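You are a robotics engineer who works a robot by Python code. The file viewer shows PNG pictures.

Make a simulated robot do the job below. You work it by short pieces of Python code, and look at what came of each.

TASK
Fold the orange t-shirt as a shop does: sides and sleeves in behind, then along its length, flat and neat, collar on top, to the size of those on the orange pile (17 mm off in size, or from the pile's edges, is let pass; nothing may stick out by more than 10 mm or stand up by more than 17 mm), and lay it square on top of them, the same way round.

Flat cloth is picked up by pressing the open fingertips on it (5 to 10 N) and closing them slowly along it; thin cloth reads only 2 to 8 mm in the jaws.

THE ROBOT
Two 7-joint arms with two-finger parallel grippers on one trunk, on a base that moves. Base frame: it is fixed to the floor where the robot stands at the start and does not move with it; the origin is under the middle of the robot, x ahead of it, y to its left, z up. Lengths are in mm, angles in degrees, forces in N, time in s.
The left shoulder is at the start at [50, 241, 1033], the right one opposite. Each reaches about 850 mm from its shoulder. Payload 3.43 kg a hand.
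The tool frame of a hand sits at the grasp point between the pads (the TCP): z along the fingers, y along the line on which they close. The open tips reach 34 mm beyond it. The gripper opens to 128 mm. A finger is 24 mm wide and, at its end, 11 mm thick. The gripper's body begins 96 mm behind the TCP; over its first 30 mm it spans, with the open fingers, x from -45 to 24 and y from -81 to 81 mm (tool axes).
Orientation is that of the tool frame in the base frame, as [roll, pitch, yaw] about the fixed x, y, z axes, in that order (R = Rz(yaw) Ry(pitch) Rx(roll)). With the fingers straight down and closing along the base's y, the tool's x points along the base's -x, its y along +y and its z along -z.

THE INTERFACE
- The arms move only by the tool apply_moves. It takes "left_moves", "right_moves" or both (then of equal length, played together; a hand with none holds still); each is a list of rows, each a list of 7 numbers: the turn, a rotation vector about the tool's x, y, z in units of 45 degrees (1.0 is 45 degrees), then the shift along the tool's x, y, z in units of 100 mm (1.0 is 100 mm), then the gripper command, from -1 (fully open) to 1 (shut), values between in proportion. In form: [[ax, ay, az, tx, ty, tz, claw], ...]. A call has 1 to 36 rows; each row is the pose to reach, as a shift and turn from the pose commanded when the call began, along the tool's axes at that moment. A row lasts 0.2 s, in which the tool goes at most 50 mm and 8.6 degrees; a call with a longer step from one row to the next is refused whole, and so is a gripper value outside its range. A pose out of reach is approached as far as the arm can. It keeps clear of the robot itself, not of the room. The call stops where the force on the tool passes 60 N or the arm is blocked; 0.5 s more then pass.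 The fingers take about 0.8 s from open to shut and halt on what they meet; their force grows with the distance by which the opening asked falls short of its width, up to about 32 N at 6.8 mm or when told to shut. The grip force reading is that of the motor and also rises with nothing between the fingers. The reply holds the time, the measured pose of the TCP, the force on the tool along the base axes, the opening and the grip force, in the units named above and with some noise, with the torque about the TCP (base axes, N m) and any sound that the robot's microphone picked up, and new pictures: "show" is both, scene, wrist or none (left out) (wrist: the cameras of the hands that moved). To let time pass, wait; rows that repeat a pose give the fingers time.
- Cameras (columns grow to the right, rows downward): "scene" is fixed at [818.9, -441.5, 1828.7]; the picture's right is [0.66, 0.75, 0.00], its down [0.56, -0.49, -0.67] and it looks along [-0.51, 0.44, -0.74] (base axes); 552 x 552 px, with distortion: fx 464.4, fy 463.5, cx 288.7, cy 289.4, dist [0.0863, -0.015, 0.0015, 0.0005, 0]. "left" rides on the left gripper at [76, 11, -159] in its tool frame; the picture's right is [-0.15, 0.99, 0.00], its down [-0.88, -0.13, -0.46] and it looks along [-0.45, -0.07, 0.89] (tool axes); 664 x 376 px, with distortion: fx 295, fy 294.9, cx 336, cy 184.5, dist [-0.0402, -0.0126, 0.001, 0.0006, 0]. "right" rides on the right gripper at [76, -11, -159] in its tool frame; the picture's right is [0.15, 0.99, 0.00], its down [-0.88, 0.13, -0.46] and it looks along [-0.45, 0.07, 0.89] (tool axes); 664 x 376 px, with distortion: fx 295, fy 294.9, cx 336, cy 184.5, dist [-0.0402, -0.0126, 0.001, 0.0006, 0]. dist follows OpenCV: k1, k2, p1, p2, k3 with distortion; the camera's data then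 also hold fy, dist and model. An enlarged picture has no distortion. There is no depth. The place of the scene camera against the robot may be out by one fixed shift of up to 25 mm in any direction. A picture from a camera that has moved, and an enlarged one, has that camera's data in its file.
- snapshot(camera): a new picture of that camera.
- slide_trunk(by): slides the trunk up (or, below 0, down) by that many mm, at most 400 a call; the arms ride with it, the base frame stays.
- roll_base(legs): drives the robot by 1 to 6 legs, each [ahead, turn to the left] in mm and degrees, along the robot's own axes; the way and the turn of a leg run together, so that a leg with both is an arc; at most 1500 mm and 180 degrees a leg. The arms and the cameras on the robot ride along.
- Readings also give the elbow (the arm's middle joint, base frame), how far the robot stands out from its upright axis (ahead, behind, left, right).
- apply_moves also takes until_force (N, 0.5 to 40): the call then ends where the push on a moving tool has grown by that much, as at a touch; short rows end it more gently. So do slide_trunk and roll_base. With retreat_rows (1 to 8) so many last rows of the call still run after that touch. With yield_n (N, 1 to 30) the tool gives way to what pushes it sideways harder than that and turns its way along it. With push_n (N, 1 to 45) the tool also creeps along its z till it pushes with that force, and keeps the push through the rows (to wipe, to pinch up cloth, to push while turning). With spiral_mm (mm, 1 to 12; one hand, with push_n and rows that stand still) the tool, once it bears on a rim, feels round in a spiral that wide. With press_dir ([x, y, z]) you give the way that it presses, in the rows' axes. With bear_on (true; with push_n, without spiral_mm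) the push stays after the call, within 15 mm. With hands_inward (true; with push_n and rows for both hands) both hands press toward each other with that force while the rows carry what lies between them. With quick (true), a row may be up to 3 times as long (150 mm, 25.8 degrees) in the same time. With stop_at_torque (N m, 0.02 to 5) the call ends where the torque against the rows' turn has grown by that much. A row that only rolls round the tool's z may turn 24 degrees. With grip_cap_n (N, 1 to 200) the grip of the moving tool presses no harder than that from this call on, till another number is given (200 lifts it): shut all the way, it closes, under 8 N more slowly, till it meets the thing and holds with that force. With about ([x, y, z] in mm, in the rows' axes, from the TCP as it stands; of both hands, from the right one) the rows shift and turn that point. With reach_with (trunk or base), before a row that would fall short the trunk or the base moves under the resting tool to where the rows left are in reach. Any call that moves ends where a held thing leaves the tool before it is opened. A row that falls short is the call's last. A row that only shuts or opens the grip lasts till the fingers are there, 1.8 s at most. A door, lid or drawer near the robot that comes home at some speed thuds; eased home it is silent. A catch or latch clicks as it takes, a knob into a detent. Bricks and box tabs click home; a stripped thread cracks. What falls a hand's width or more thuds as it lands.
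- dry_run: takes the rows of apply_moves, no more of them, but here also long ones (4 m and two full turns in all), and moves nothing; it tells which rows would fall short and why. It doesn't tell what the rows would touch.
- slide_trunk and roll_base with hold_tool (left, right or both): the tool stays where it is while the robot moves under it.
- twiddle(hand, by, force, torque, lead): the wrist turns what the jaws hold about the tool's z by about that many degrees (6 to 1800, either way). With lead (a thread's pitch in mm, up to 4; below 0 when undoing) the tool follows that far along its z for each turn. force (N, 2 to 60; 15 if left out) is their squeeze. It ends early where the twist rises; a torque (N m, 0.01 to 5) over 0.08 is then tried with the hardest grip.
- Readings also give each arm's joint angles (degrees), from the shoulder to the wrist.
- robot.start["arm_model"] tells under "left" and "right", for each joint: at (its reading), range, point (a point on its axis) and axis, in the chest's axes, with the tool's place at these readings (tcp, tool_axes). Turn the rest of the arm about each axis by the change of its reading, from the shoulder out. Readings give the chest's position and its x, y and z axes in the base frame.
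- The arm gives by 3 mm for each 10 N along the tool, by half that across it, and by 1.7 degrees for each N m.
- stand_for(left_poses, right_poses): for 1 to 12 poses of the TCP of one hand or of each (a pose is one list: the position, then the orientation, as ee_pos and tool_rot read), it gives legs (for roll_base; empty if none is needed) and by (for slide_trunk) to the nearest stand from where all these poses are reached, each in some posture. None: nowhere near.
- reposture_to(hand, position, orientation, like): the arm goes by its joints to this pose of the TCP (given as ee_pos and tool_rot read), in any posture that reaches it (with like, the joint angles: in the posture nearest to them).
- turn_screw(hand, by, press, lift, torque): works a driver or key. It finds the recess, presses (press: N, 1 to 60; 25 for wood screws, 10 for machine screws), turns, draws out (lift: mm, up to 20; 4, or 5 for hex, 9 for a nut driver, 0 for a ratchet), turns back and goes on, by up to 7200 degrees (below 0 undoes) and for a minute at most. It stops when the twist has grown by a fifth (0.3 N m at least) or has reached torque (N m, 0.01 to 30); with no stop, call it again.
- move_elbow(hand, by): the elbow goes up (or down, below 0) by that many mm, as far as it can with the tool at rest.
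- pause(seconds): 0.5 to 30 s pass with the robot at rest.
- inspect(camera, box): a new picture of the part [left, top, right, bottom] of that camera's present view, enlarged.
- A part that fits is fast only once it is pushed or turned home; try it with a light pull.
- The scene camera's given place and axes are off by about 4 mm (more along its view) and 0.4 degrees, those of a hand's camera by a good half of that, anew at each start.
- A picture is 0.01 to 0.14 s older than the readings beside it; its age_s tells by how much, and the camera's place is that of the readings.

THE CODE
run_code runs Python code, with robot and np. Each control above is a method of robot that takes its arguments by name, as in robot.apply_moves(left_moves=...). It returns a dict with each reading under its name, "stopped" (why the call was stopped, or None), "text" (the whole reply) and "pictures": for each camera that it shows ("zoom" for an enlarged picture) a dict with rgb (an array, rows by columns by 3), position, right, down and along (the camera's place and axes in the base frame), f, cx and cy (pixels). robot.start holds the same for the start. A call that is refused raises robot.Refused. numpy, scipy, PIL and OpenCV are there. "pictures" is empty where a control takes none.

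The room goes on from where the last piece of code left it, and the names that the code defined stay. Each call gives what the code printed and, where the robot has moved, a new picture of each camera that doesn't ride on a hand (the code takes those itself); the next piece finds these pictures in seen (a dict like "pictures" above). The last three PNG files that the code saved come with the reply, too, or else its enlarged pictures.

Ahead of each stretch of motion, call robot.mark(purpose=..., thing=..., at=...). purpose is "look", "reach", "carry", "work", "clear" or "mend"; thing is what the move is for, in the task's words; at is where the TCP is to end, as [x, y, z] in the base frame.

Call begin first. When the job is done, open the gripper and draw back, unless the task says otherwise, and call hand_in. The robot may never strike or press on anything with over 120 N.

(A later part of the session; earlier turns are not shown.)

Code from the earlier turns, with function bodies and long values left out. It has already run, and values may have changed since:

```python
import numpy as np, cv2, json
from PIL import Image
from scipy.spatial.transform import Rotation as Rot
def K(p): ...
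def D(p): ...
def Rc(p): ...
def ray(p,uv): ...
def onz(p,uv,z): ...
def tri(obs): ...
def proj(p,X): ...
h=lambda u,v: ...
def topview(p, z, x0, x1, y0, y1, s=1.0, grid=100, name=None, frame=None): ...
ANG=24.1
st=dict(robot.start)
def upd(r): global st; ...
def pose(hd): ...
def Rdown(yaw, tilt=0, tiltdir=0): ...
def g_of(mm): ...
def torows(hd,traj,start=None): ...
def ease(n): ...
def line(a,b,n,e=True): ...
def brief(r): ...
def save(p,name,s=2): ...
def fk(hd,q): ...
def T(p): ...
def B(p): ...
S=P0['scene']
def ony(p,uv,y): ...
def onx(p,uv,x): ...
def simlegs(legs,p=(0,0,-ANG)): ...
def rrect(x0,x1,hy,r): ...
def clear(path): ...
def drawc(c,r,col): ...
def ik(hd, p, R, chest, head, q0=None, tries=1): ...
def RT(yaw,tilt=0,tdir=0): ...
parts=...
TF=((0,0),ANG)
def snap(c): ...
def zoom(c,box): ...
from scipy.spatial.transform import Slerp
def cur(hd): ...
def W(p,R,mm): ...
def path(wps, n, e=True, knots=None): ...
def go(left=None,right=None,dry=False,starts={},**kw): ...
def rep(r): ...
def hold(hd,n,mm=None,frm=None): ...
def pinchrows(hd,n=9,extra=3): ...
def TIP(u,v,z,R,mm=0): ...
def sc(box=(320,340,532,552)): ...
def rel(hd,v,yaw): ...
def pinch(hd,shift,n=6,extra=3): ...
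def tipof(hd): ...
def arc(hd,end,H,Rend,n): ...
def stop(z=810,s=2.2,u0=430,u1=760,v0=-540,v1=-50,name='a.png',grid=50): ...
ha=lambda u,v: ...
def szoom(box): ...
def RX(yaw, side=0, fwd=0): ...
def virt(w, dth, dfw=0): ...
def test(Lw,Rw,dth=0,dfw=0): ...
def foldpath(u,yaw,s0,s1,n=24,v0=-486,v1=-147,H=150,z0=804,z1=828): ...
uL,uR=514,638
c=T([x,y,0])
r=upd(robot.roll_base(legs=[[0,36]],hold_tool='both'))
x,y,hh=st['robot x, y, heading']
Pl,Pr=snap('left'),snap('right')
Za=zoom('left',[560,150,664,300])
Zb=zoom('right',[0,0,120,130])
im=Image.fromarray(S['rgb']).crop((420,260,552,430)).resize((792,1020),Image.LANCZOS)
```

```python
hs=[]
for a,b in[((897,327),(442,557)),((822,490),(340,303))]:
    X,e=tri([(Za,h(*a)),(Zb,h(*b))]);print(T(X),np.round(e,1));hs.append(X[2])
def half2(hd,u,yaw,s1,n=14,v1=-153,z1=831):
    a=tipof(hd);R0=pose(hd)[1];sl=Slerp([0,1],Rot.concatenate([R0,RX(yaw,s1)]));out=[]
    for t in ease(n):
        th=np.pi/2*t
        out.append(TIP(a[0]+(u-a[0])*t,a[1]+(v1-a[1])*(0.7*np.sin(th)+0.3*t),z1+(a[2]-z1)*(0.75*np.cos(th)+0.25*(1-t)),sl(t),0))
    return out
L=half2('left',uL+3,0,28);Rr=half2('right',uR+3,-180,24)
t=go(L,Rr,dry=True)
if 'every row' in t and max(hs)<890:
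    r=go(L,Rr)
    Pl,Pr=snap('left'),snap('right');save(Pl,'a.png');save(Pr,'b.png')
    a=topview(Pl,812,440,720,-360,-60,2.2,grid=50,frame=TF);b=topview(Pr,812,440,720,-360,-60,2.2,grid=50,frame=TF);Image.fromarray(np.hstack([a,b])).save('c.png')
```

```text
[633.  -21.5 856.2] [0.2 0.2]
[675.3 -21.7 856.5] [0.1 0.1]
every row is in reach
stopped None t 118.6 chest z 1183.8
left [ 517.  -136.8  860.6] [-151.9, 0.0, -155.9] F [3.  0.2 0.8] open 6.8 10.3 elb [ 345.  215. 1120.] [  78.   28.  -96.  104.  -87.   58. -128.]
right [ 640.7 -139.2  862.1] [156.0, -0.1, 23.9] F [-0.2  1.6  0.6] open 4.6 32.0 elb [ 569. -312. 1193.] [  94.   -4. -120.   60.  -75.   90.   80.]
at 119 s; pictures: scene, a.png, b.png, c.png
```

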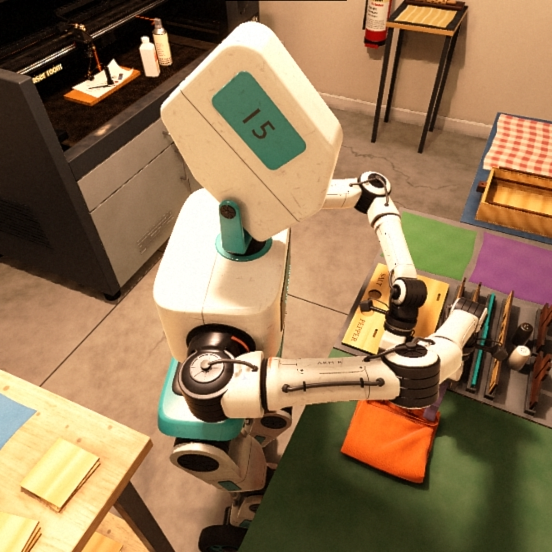

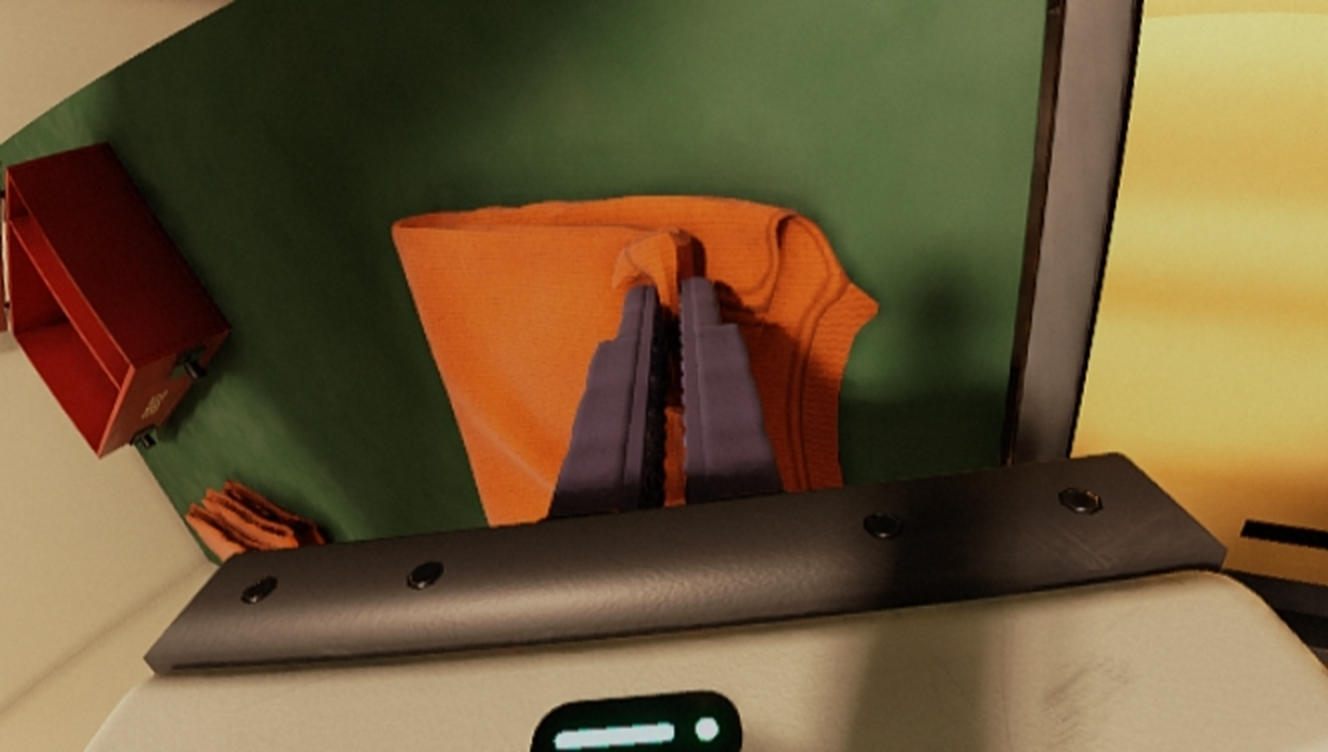

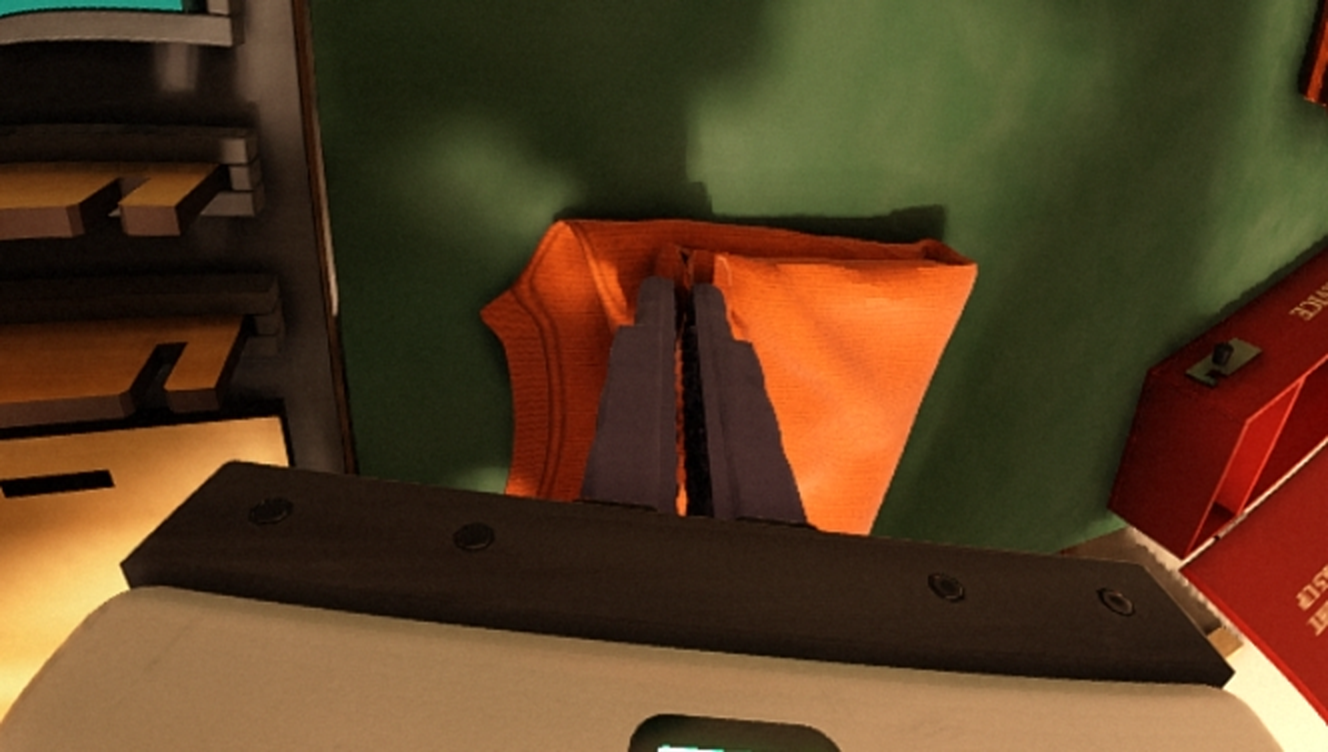

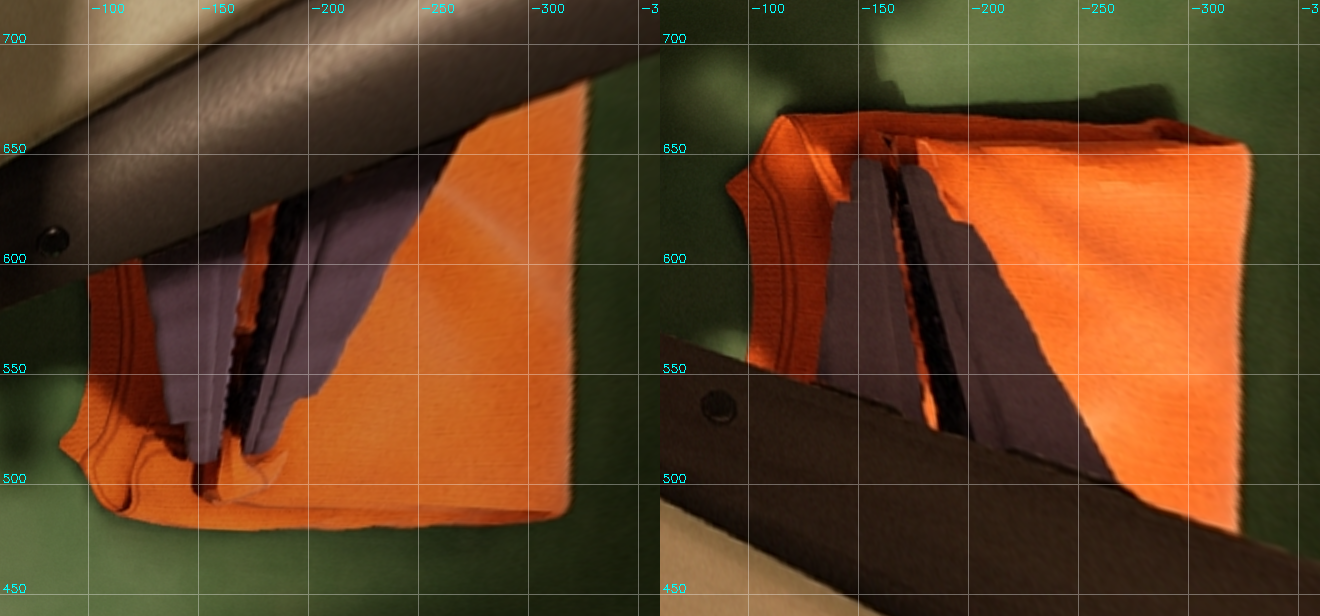

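```python
stop(z=812,s=3.4,u0=450,u1=700,v0=-380,v1=-60)
Zb=szoom([335,400,445,510]);save(Zb,'b.png')
```

```text
at 119 s; pictures: a.png, b.png
```

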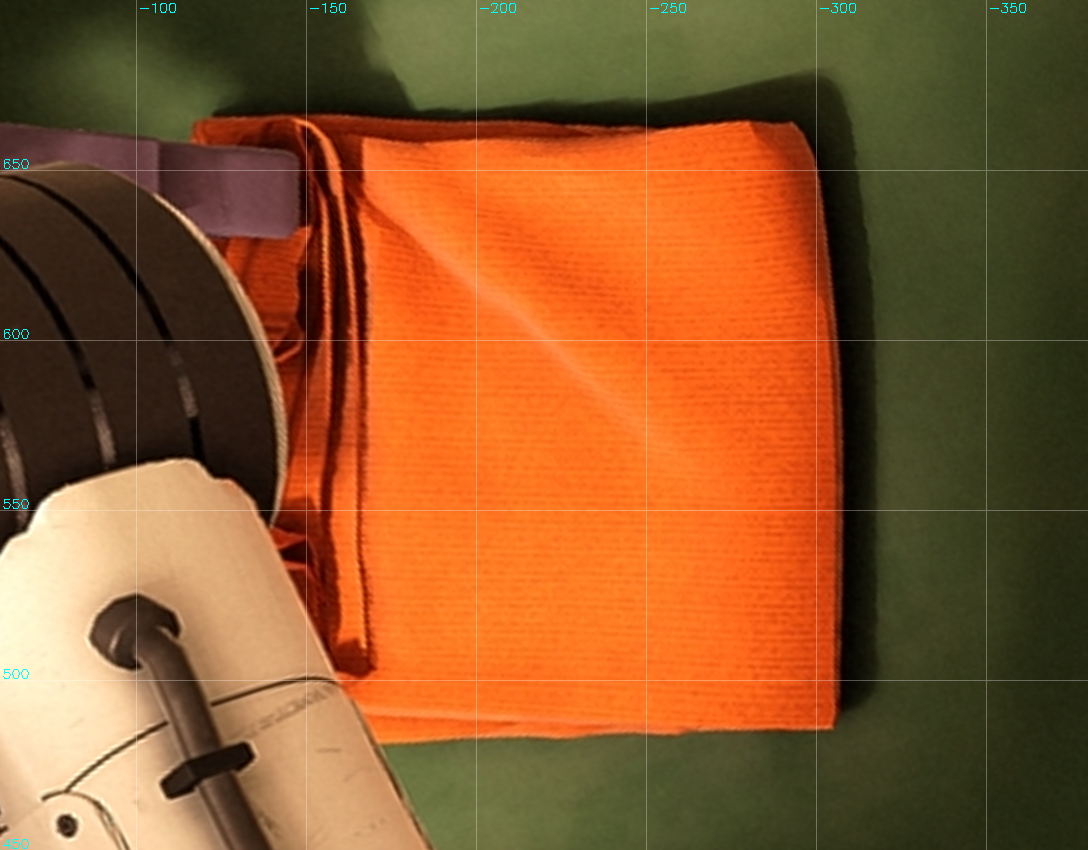

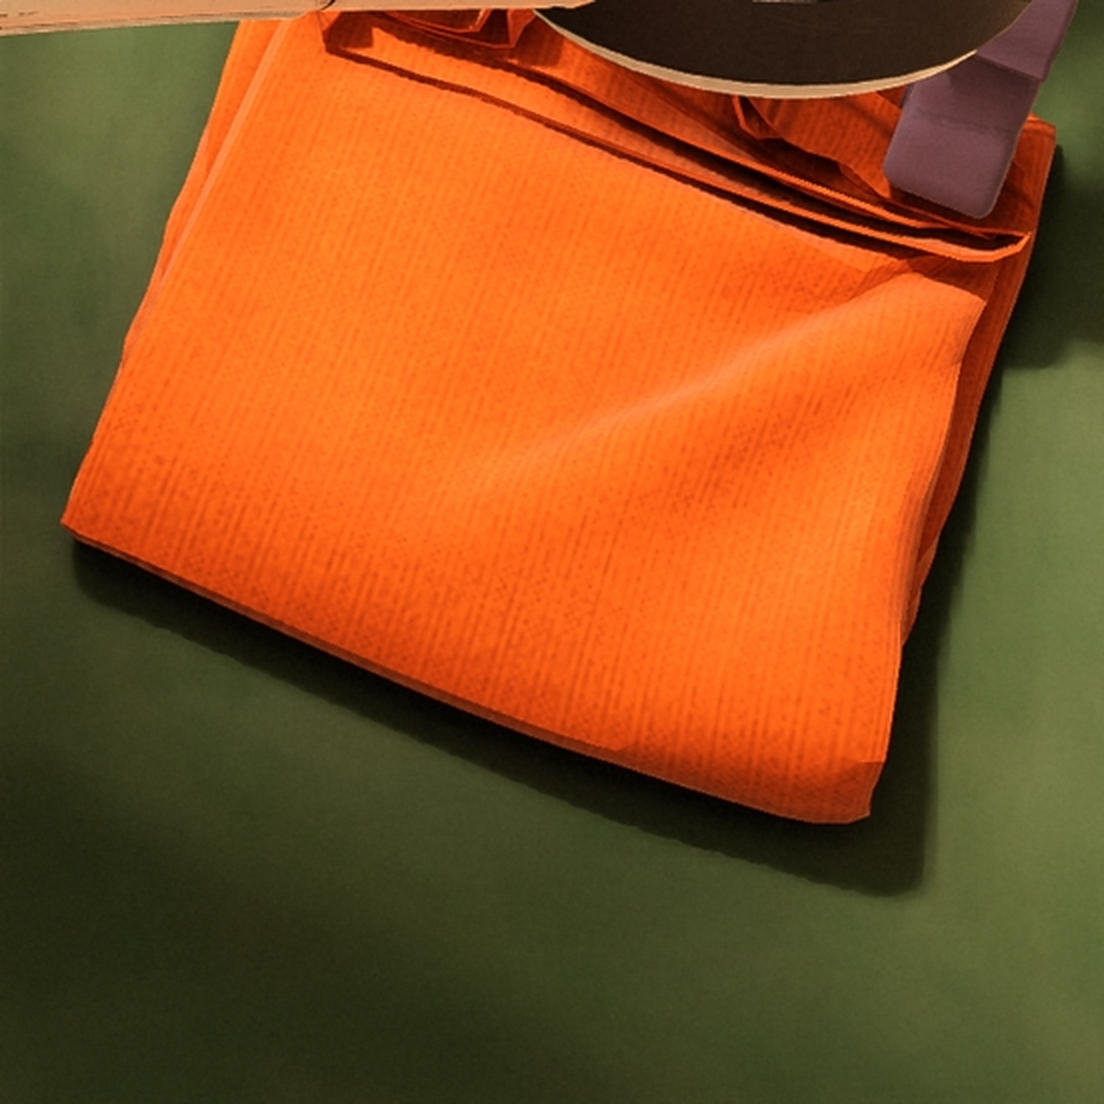

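```python
robot.mark(purpose='clear',thing='orange t-shirt hem',at=B([641,-130,940]).round().tolist())
def rel2(hd,u,yaw,uo,vo):
    a=line(cur(hd),TIP(u,-147,830,RX(yaw,20),22),3,e=False);a+=[a[-1]]
    return a+path([a[-1],TIP(u,-120,824,RX(yaw,12),22),TIP(u,-92,826,RX(yaw,8),22),TIP(u,-92,860,RX(yaw,4),22),TIP(uo,vo,915,RX(yaw,0),26)],15)
L=rel2('left',517,0,500,-110);Rr=rel2('right',641,-180,655,-150)
t=go(L,Rr,dry=True)
if 'every row' in t:
    r=go(L,Rr)
    Pl,Pr=snap('left'),snap('right');save(zoom('left',[120,0,460,260]),'a.png');save(zoom('right',[220,0,560,260]),'b.png');stop(z=812,s=3.4,u0=450,u1=700,v0=-380,v1=-60,name='c.png')
```

```text
every row is in reach
stopped None t 122.8 chest z 1183.8
left [ 499.4 -110.3  949. ] [-180.0, 0.0, -155.6] F [0.8 1.7 1.6] open 25.0 0.1 elb [ 389.  166. 1226.] [  99.   16.  -98.  109.  -84.   82. -108.]
right [ 655.3 -150.1  948.8] [180.0, 0.1, 24.3] F [-0.5  1.9 -1.2] open 25.4 0.2 elb [ 595. -436. 1256.] [ 105.   20. -112.   86.  -74.   75.   82.]
at 123 s; pictures: scene, a.png, b.png, c.png
```

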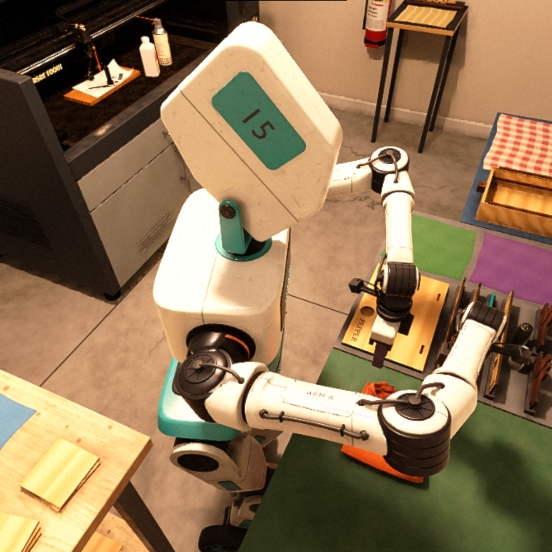

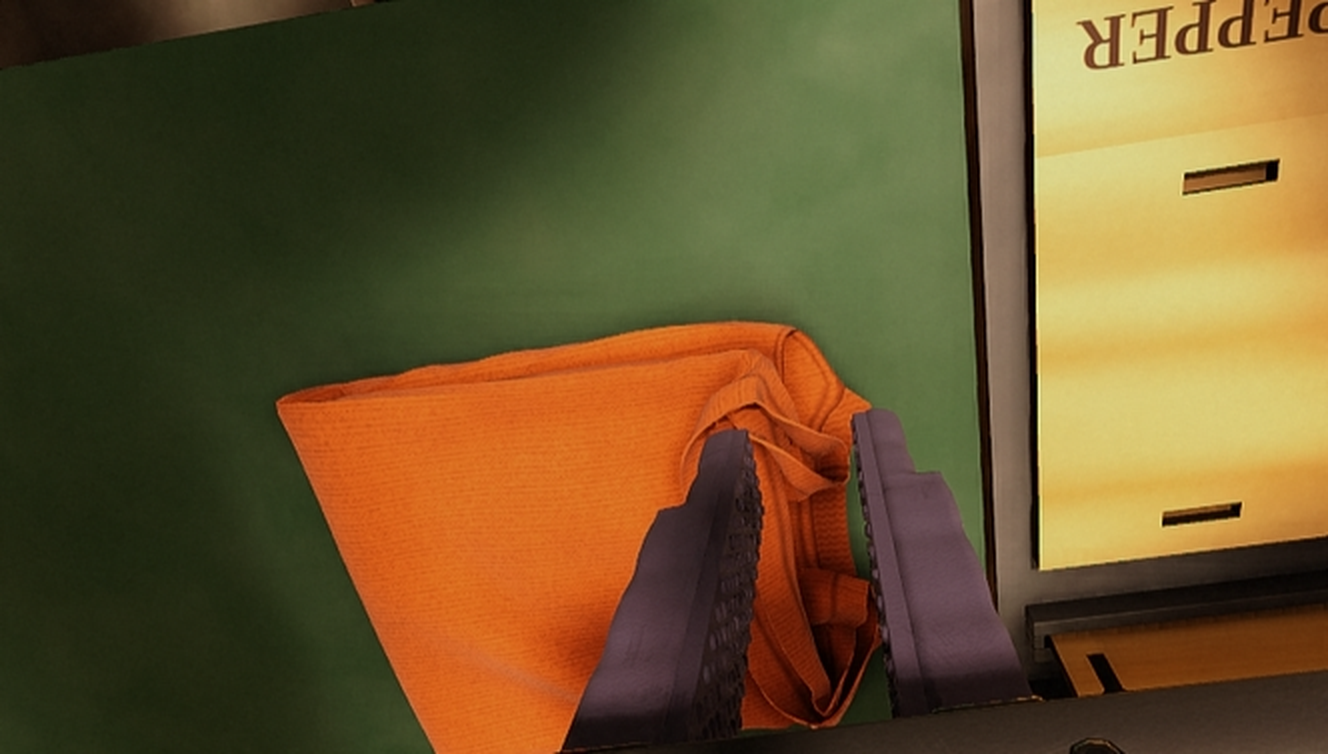

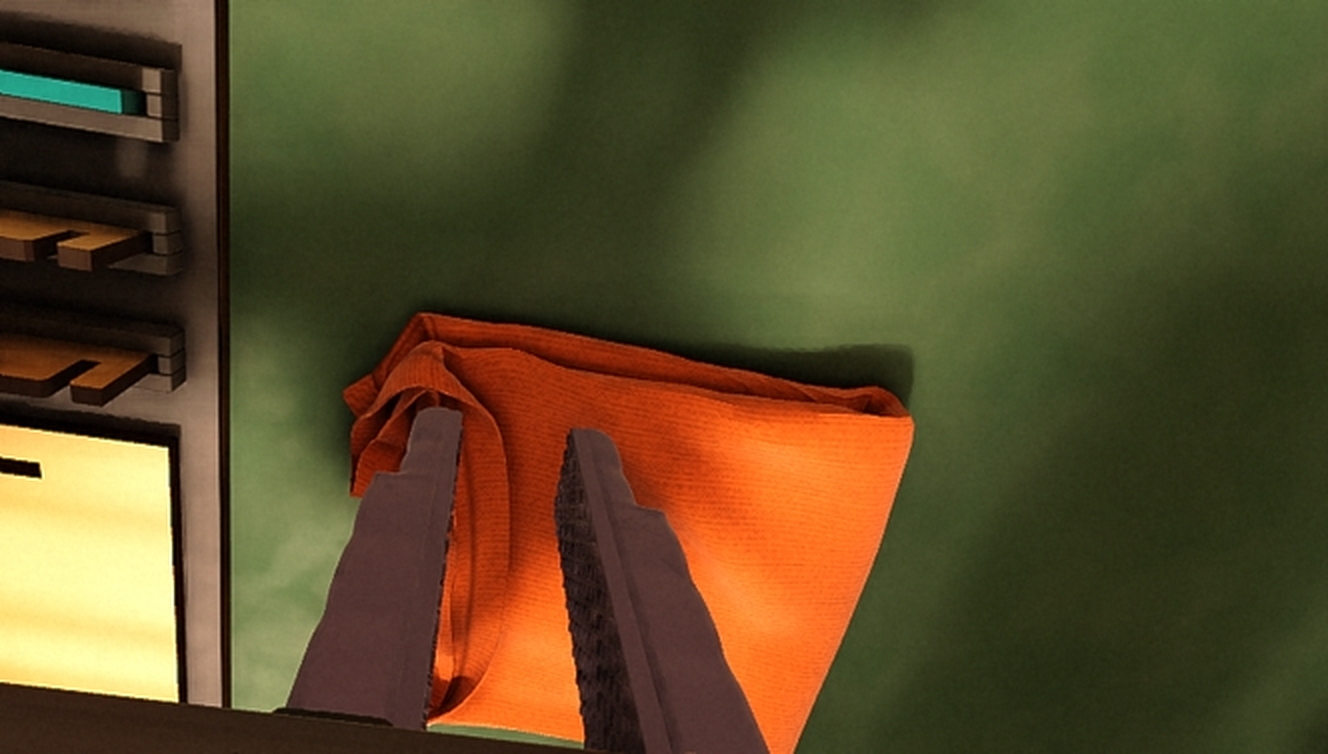

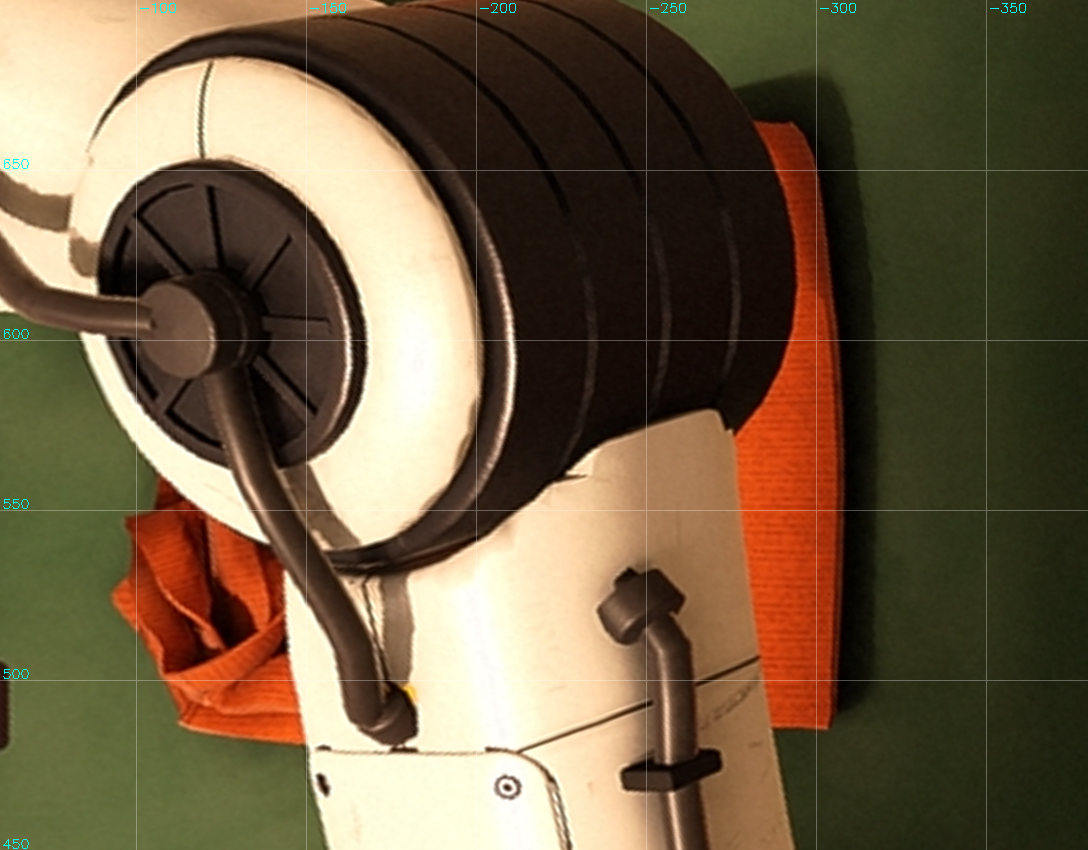

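```python
robot.mark(purpose='reach',thing='orange t-shirt fold',at=B([600,-330,950]).round().tolist())
Rr=path([cur('right'),TIP(625,-335,915,RX(-180),30)],8)
r=go(None,Rr)
Za=zoom('left',[250,80,400,250]);save(Za,'a.png');Zb=szoom([350,370,450,470]);save(Zb,'b.png');Zc=zoom('right',[80,40,380,240]);save(Zc,'c.png')
```

```text
stopped None t 124.8 chest z 1184.3
left [ 499.6 -110.1  948.9] [-179.9, 0.0, -155.7] F [2.  0.6 1. ] open 25.0 0.0 elb [ 389.  166. 1226.] [  98.   16.  -98.  109.  -84.   82. -108.]
right [ 624.9 -334.7  949.2] [-179.9, 0.0, 24.4] F [-0.2  1.2  0.1] open 28.6 0.0 elb [ 547. -617. 1254.] [ 114.   54. -118.  117.  -82.   76.   78.]
at 125 s; pictures: scene, a.png, b.png, c.png
```

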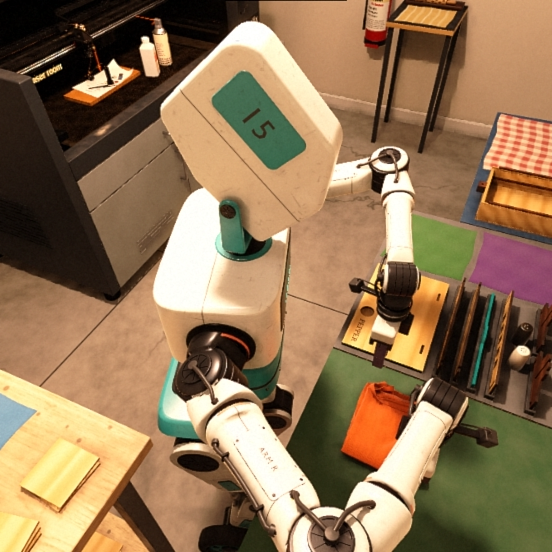

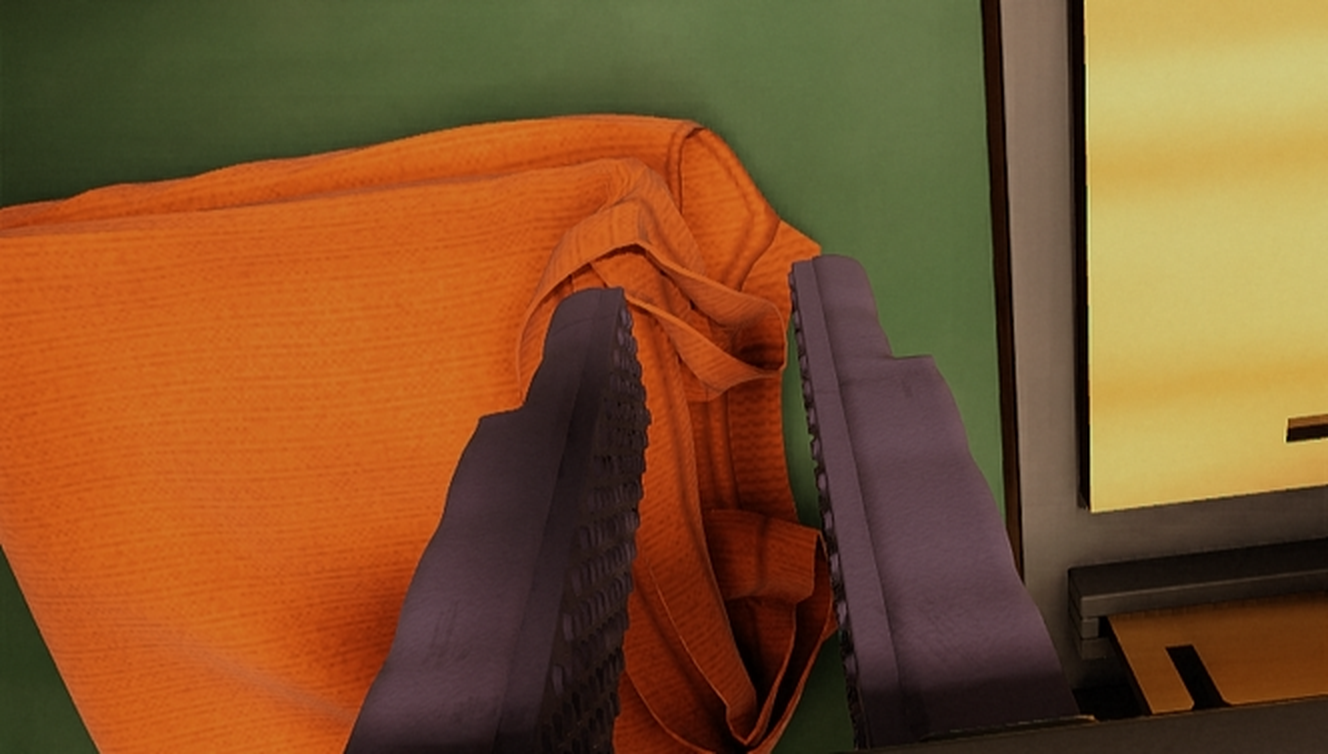

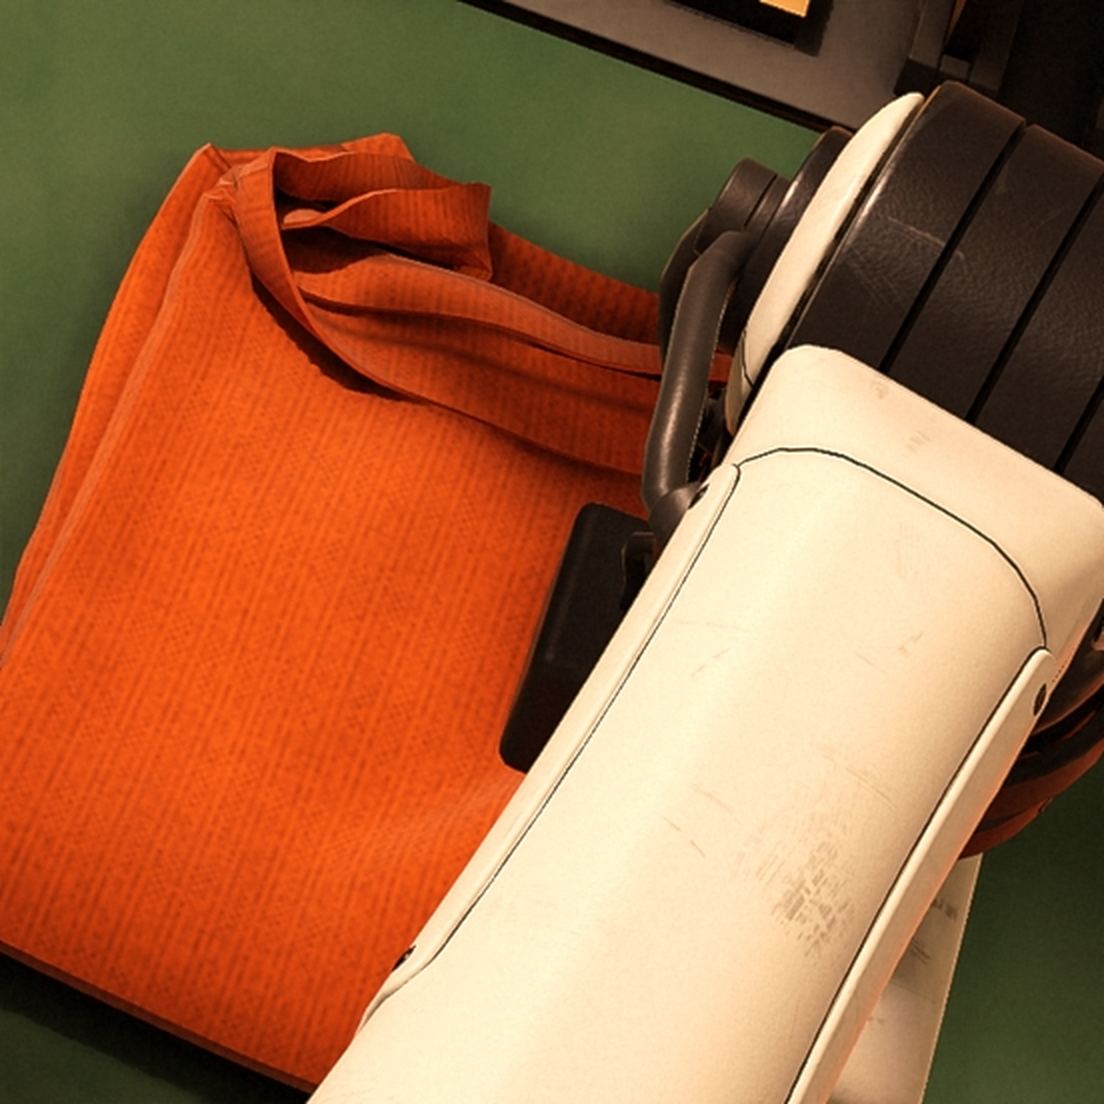

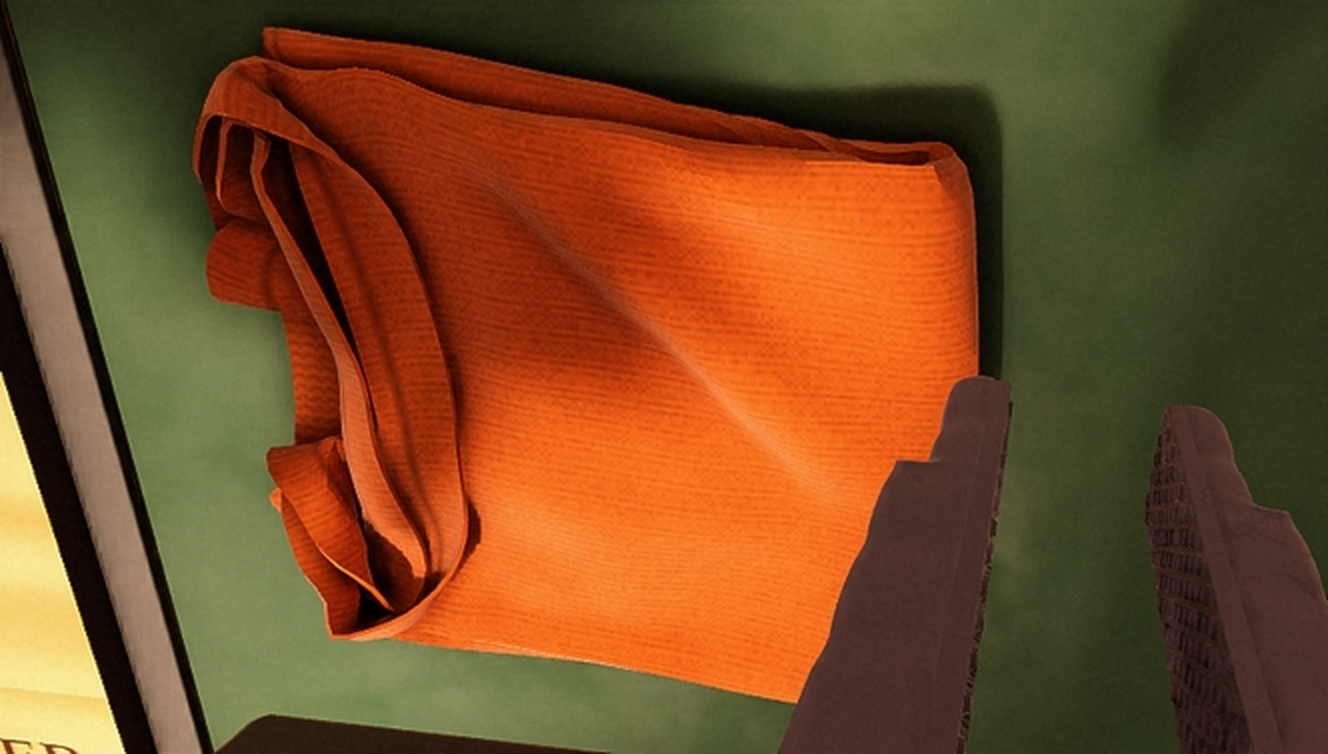

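```python
def tri_curve(pa,a,pb,curve):
    # point a in picture pa against a polyline in picture pb
    best=None
    C=np.array(curve,float)
    for i in range(len(C)-1):
        for t in np.linspace(0,1,25):
            X,e=tri([(pa,h(*a)),(pb,h(*(C[i]+(C[i+1]-C[i])*t)))])
            if best is None or e[0]<best[1]:best=(X,e[0])
    return T(best[0]),round(best[1],1)
front_scene=[(275,152),(273,200),(290,275),(318,333),(380,385),(470,420),(560,458),(640,475)]
for a in[(300,145),(380,200),(420,280),(450,370),(463,470),(460,550),(410,610)]: print('front R/scene',tri_curve(Zc,a,Zb,front_scene))
front_left=[(640,245),(590,262),(540,300),(518,350),(523,405)];front_left2=[(622,650),(660,720),(720,750)]
print('flap near',tri([(Zc,h(268,448)),(Za,h(782,370))]),'flap far',tri([(Zc,h(212,297)),(Za,h(818,532))]))
print('corner near',T(tri([(Zc,h(330,636)),(Za,h(640,245))])[0]),T(tri([(Zb,h(275,152)),(Za,h(640,245))])[0]))
topview(Zc,822,450,700,-330,-60,3.6,grid=50,frame=TF,name='a.png');topview(Za,822,450,700,-330,-60,3.6,grid=50,frame=TF,name='b.png');topview(Zb,822,450,700,-330,-60,3.6,grid=50,frame=TF,name='c.png');
```

```text
front R/scene (array([449.5, 468.5, -90.8]), np.float64(9.3))
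front R/scene (array([491.2, 191.7, 258.1]), np.float64(0.1))
front R/scene (array([ 596.7, -131.6,  777.9]), np.float64(0.0))
front R/scene (array([ 580.5, -154. ,  809.3]), np.float64(0.9))
front R/scene (array([ 579.5, -188.9,  870.2]), np.float64(0.4))
front R/scene (array([ 593.1, -220.5,  930.2]), np.float64(0.0))
front R/scene (array([ 514.7, -151.2,  839.2]), np.float64(0.1))
flap near (array([541.8552122 , 132.64307634, 813.23493183]), [np.float64(0.23798527122562663), np.float64(0.23798527122566826)]) flap far (array([582.08038532, 155.26930831, 815.80820538]), [np.float64(0.7033427997991178), np.float64(0.7033427997990535)])
corner near [ 503.5 -127.2  841.2] [ 503.8 -126.8  841.1]
at 125 s; pictures: a.png, b.png, c.png
```

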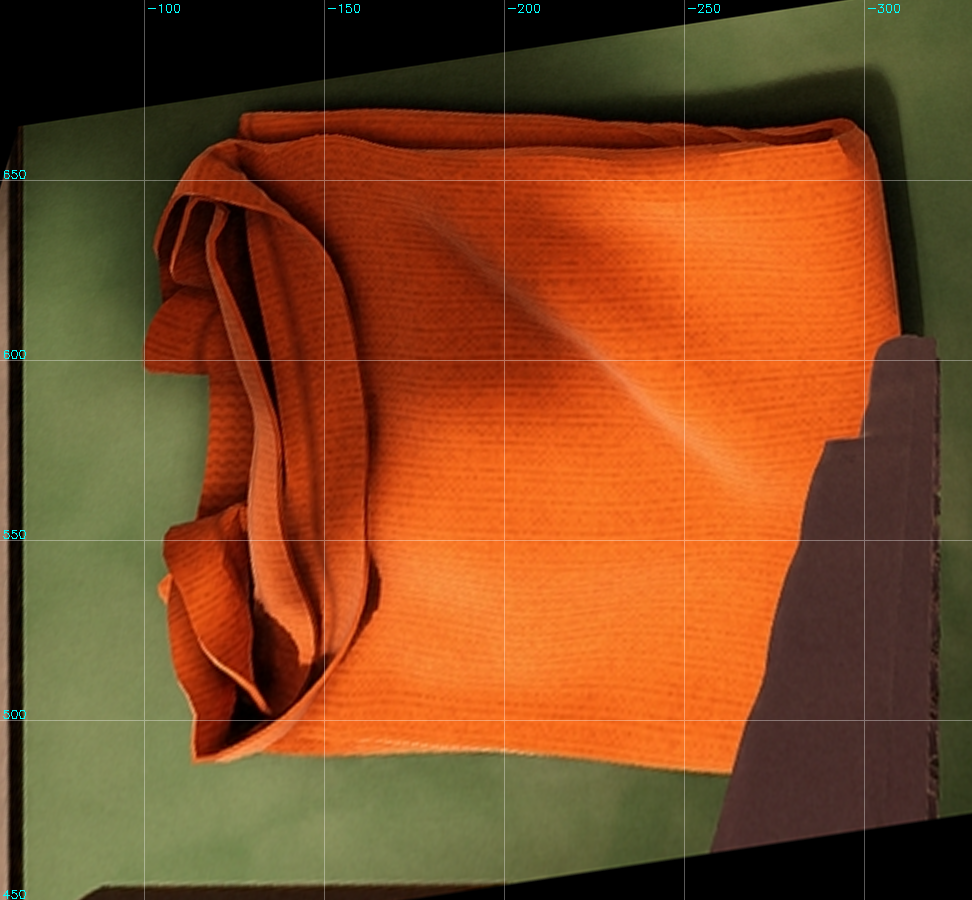

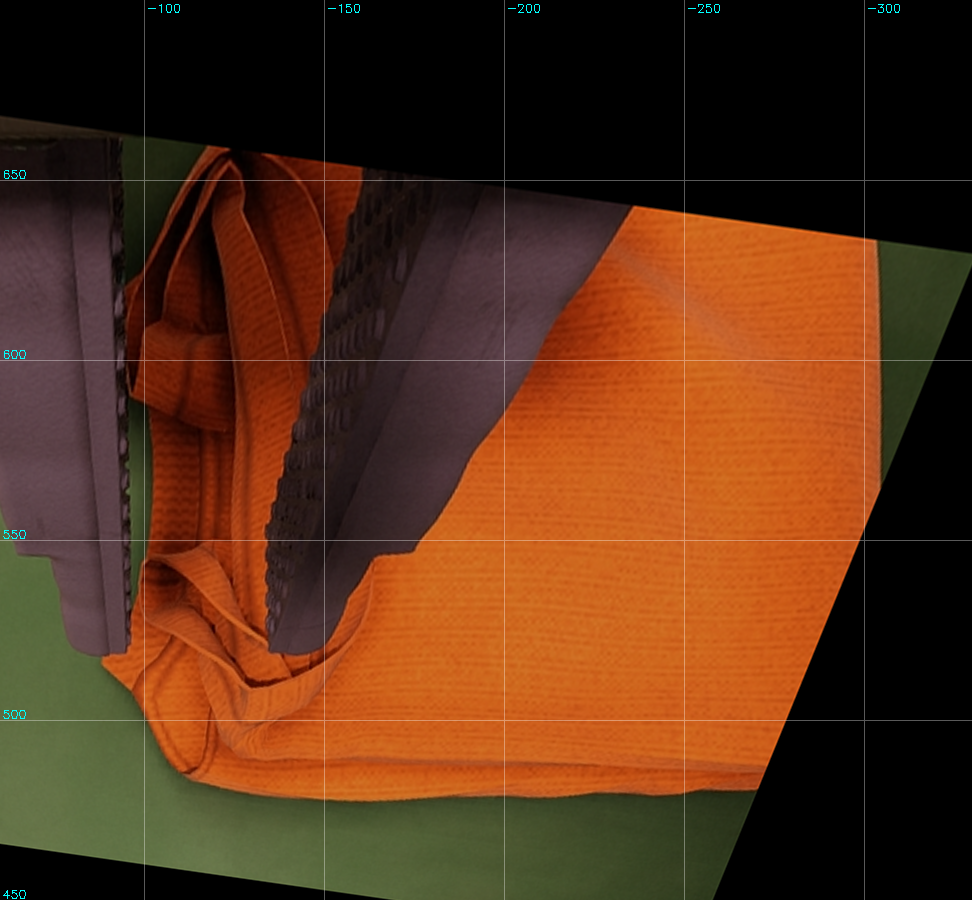

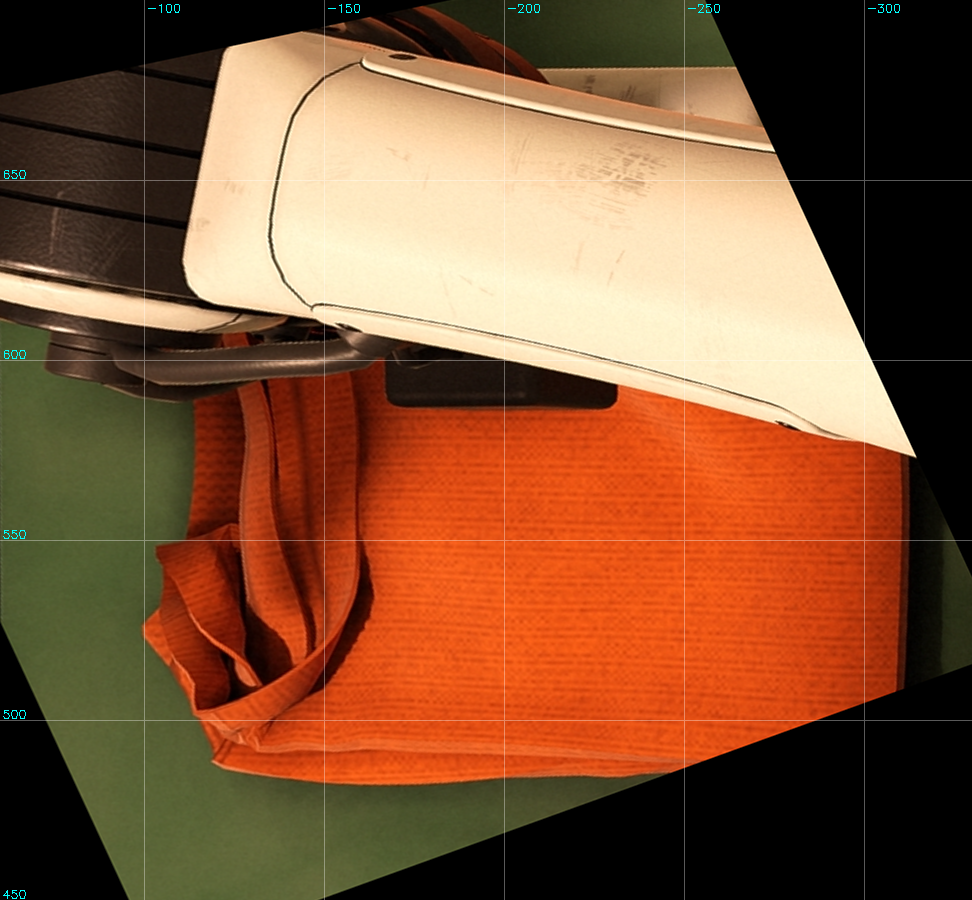

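```python
robot.mark(purpose='reach',thing='orange t-shirt fold',at=B([575,-308,836]).round().tolist())
RF=RX(-180,-6)
Rr=path([cur('right'),TIP(582,-309,862,RX(-180,-5),36),TIP(575,-305,832,RF,36)],8)
t=go(None,Rr,dry=True)
if 'every row' in t:
    r=go(None,Rr)
    Zc=zoom('right',[180,20,480,250]);save(Zc,'a.png');topview(Zc,812,470,690,-360,-220,4,grid=20,frame=TF,name='b.png')
```

```text
every row is in reach
stopped None t 126.9 chest z 1184.0
left [ 499.6 -110.1  949. ] [-180.0, 0.0, -155.7] F [2.4 0.5 0.8] open 25.0 0.0 elb [ 389.  166. 1226.] [  98.   16.  -98.  109.  -84.   82. -108.]
right [ 575.6 -308.4  865.7] [-174.0, 0.1, 23.9] F [-0.4 -0.2  0.8] open 34.6 0.0 elb [ 559. -608. 1219.] [ 103.   53. -123.  125.  -96.   61.   91.]
at 127 s; pictures: scene, a.png, b.png
```

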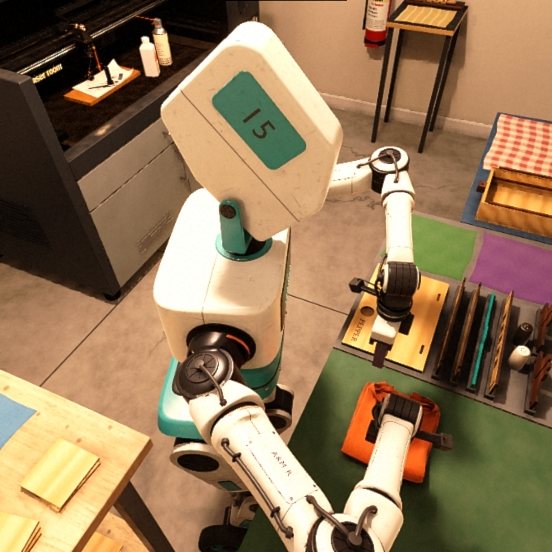

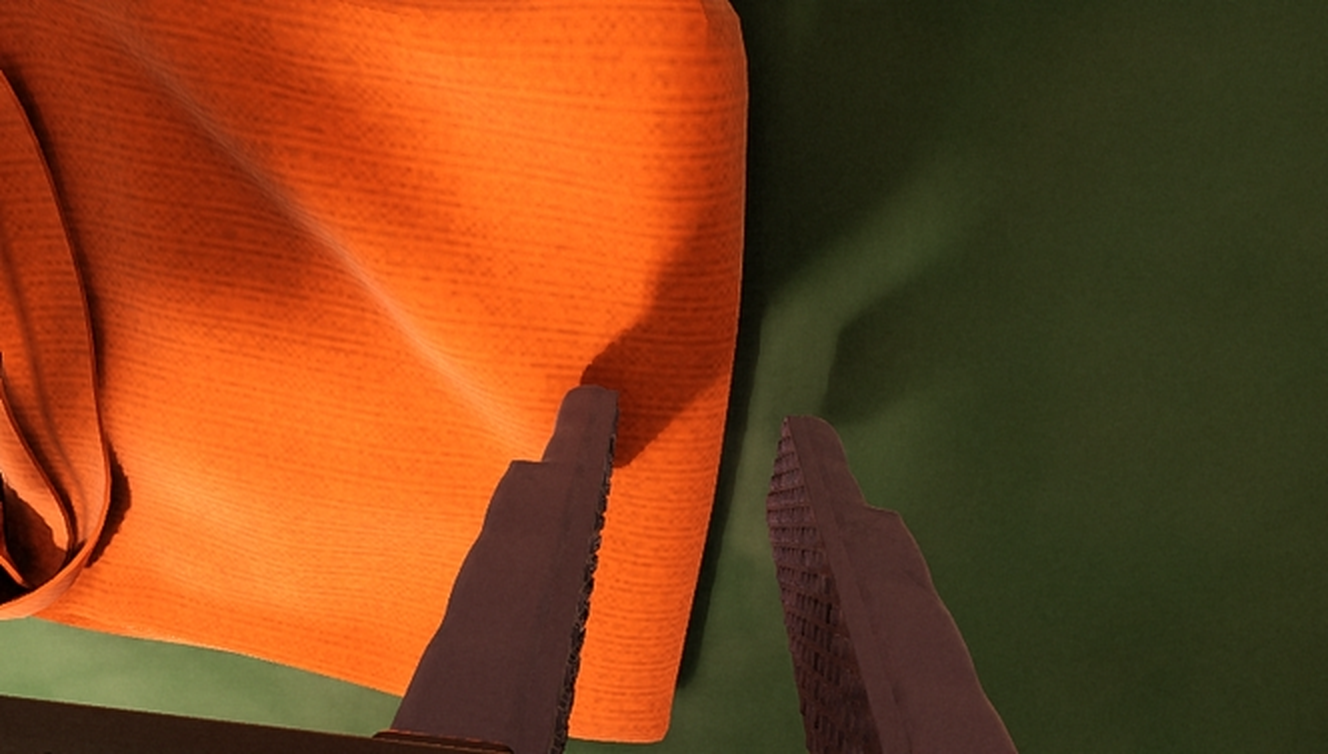

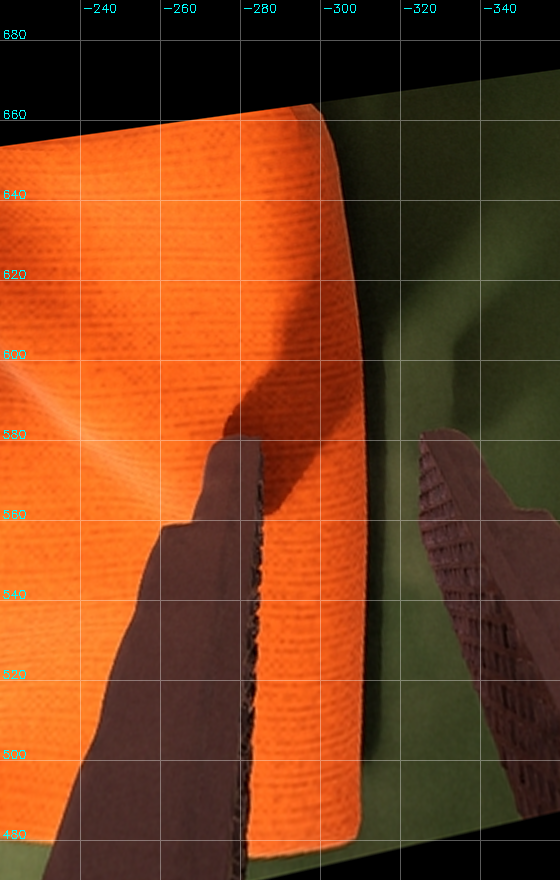

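```python
robot.mark(purpose='work',thing='orange t-shirt fold',at=B([575,-296,837]).round().tolist())
Rr=line(cur('right'),TIP(575,-307.5,805,RF,36),4,e=False);Rr+=[Rr[-1]]*4
r=go(None,Rr,push_n=7)
save(zoom('right',[200,40,480,250]),'a.png')
r=go(None,pinch('right',(0,14),7),push_n=7)
save(zoom('right',[140,0,480,250]),'b.png');save(szoom([335,380,455,500]),'c.png')
```

```text
stopped None t 128.6 chest z 1184.0
left [ 499.2 -110.   949.1] [-180.0, 0.0, -155.7] F [0.6 0.7 0.6] open 25.0 0.1 elb [ 389.  166. 1226.] [  98.   16.  -98.  109.  -84.   82. -108.]
right [ 575.1 -309.5  837.2] [-173.6, -0.5, 23.9] F [-0.1  0.8  8.1] open 34.6 0.9 elb [ 563. -606. 1204.] [  99.   52. -124.  124. -102.   58.   92.]
stopped None t 130.8 chest z 1184.0
left [ 499.2 -110.2  949.2] [-180.0, 0.0, -155.7] F [0.6 0.5 0.9] open 25.0 0.2 elb [ 389.  166. 1226.] [  98.   16.  -98.  109.  -84.   82. -108.]
right [ 575.  -297.1  838.2] [-174.0, -0.5, 24.0] F [-2.4 -1.9  5.3] open 6.7 11.0 elb [ 570. -592. 1204.] [  98.   50. -123.  122. -101.   59.   94.]
at 131 s; pictures: scene, a.png, b.png, c.png
```

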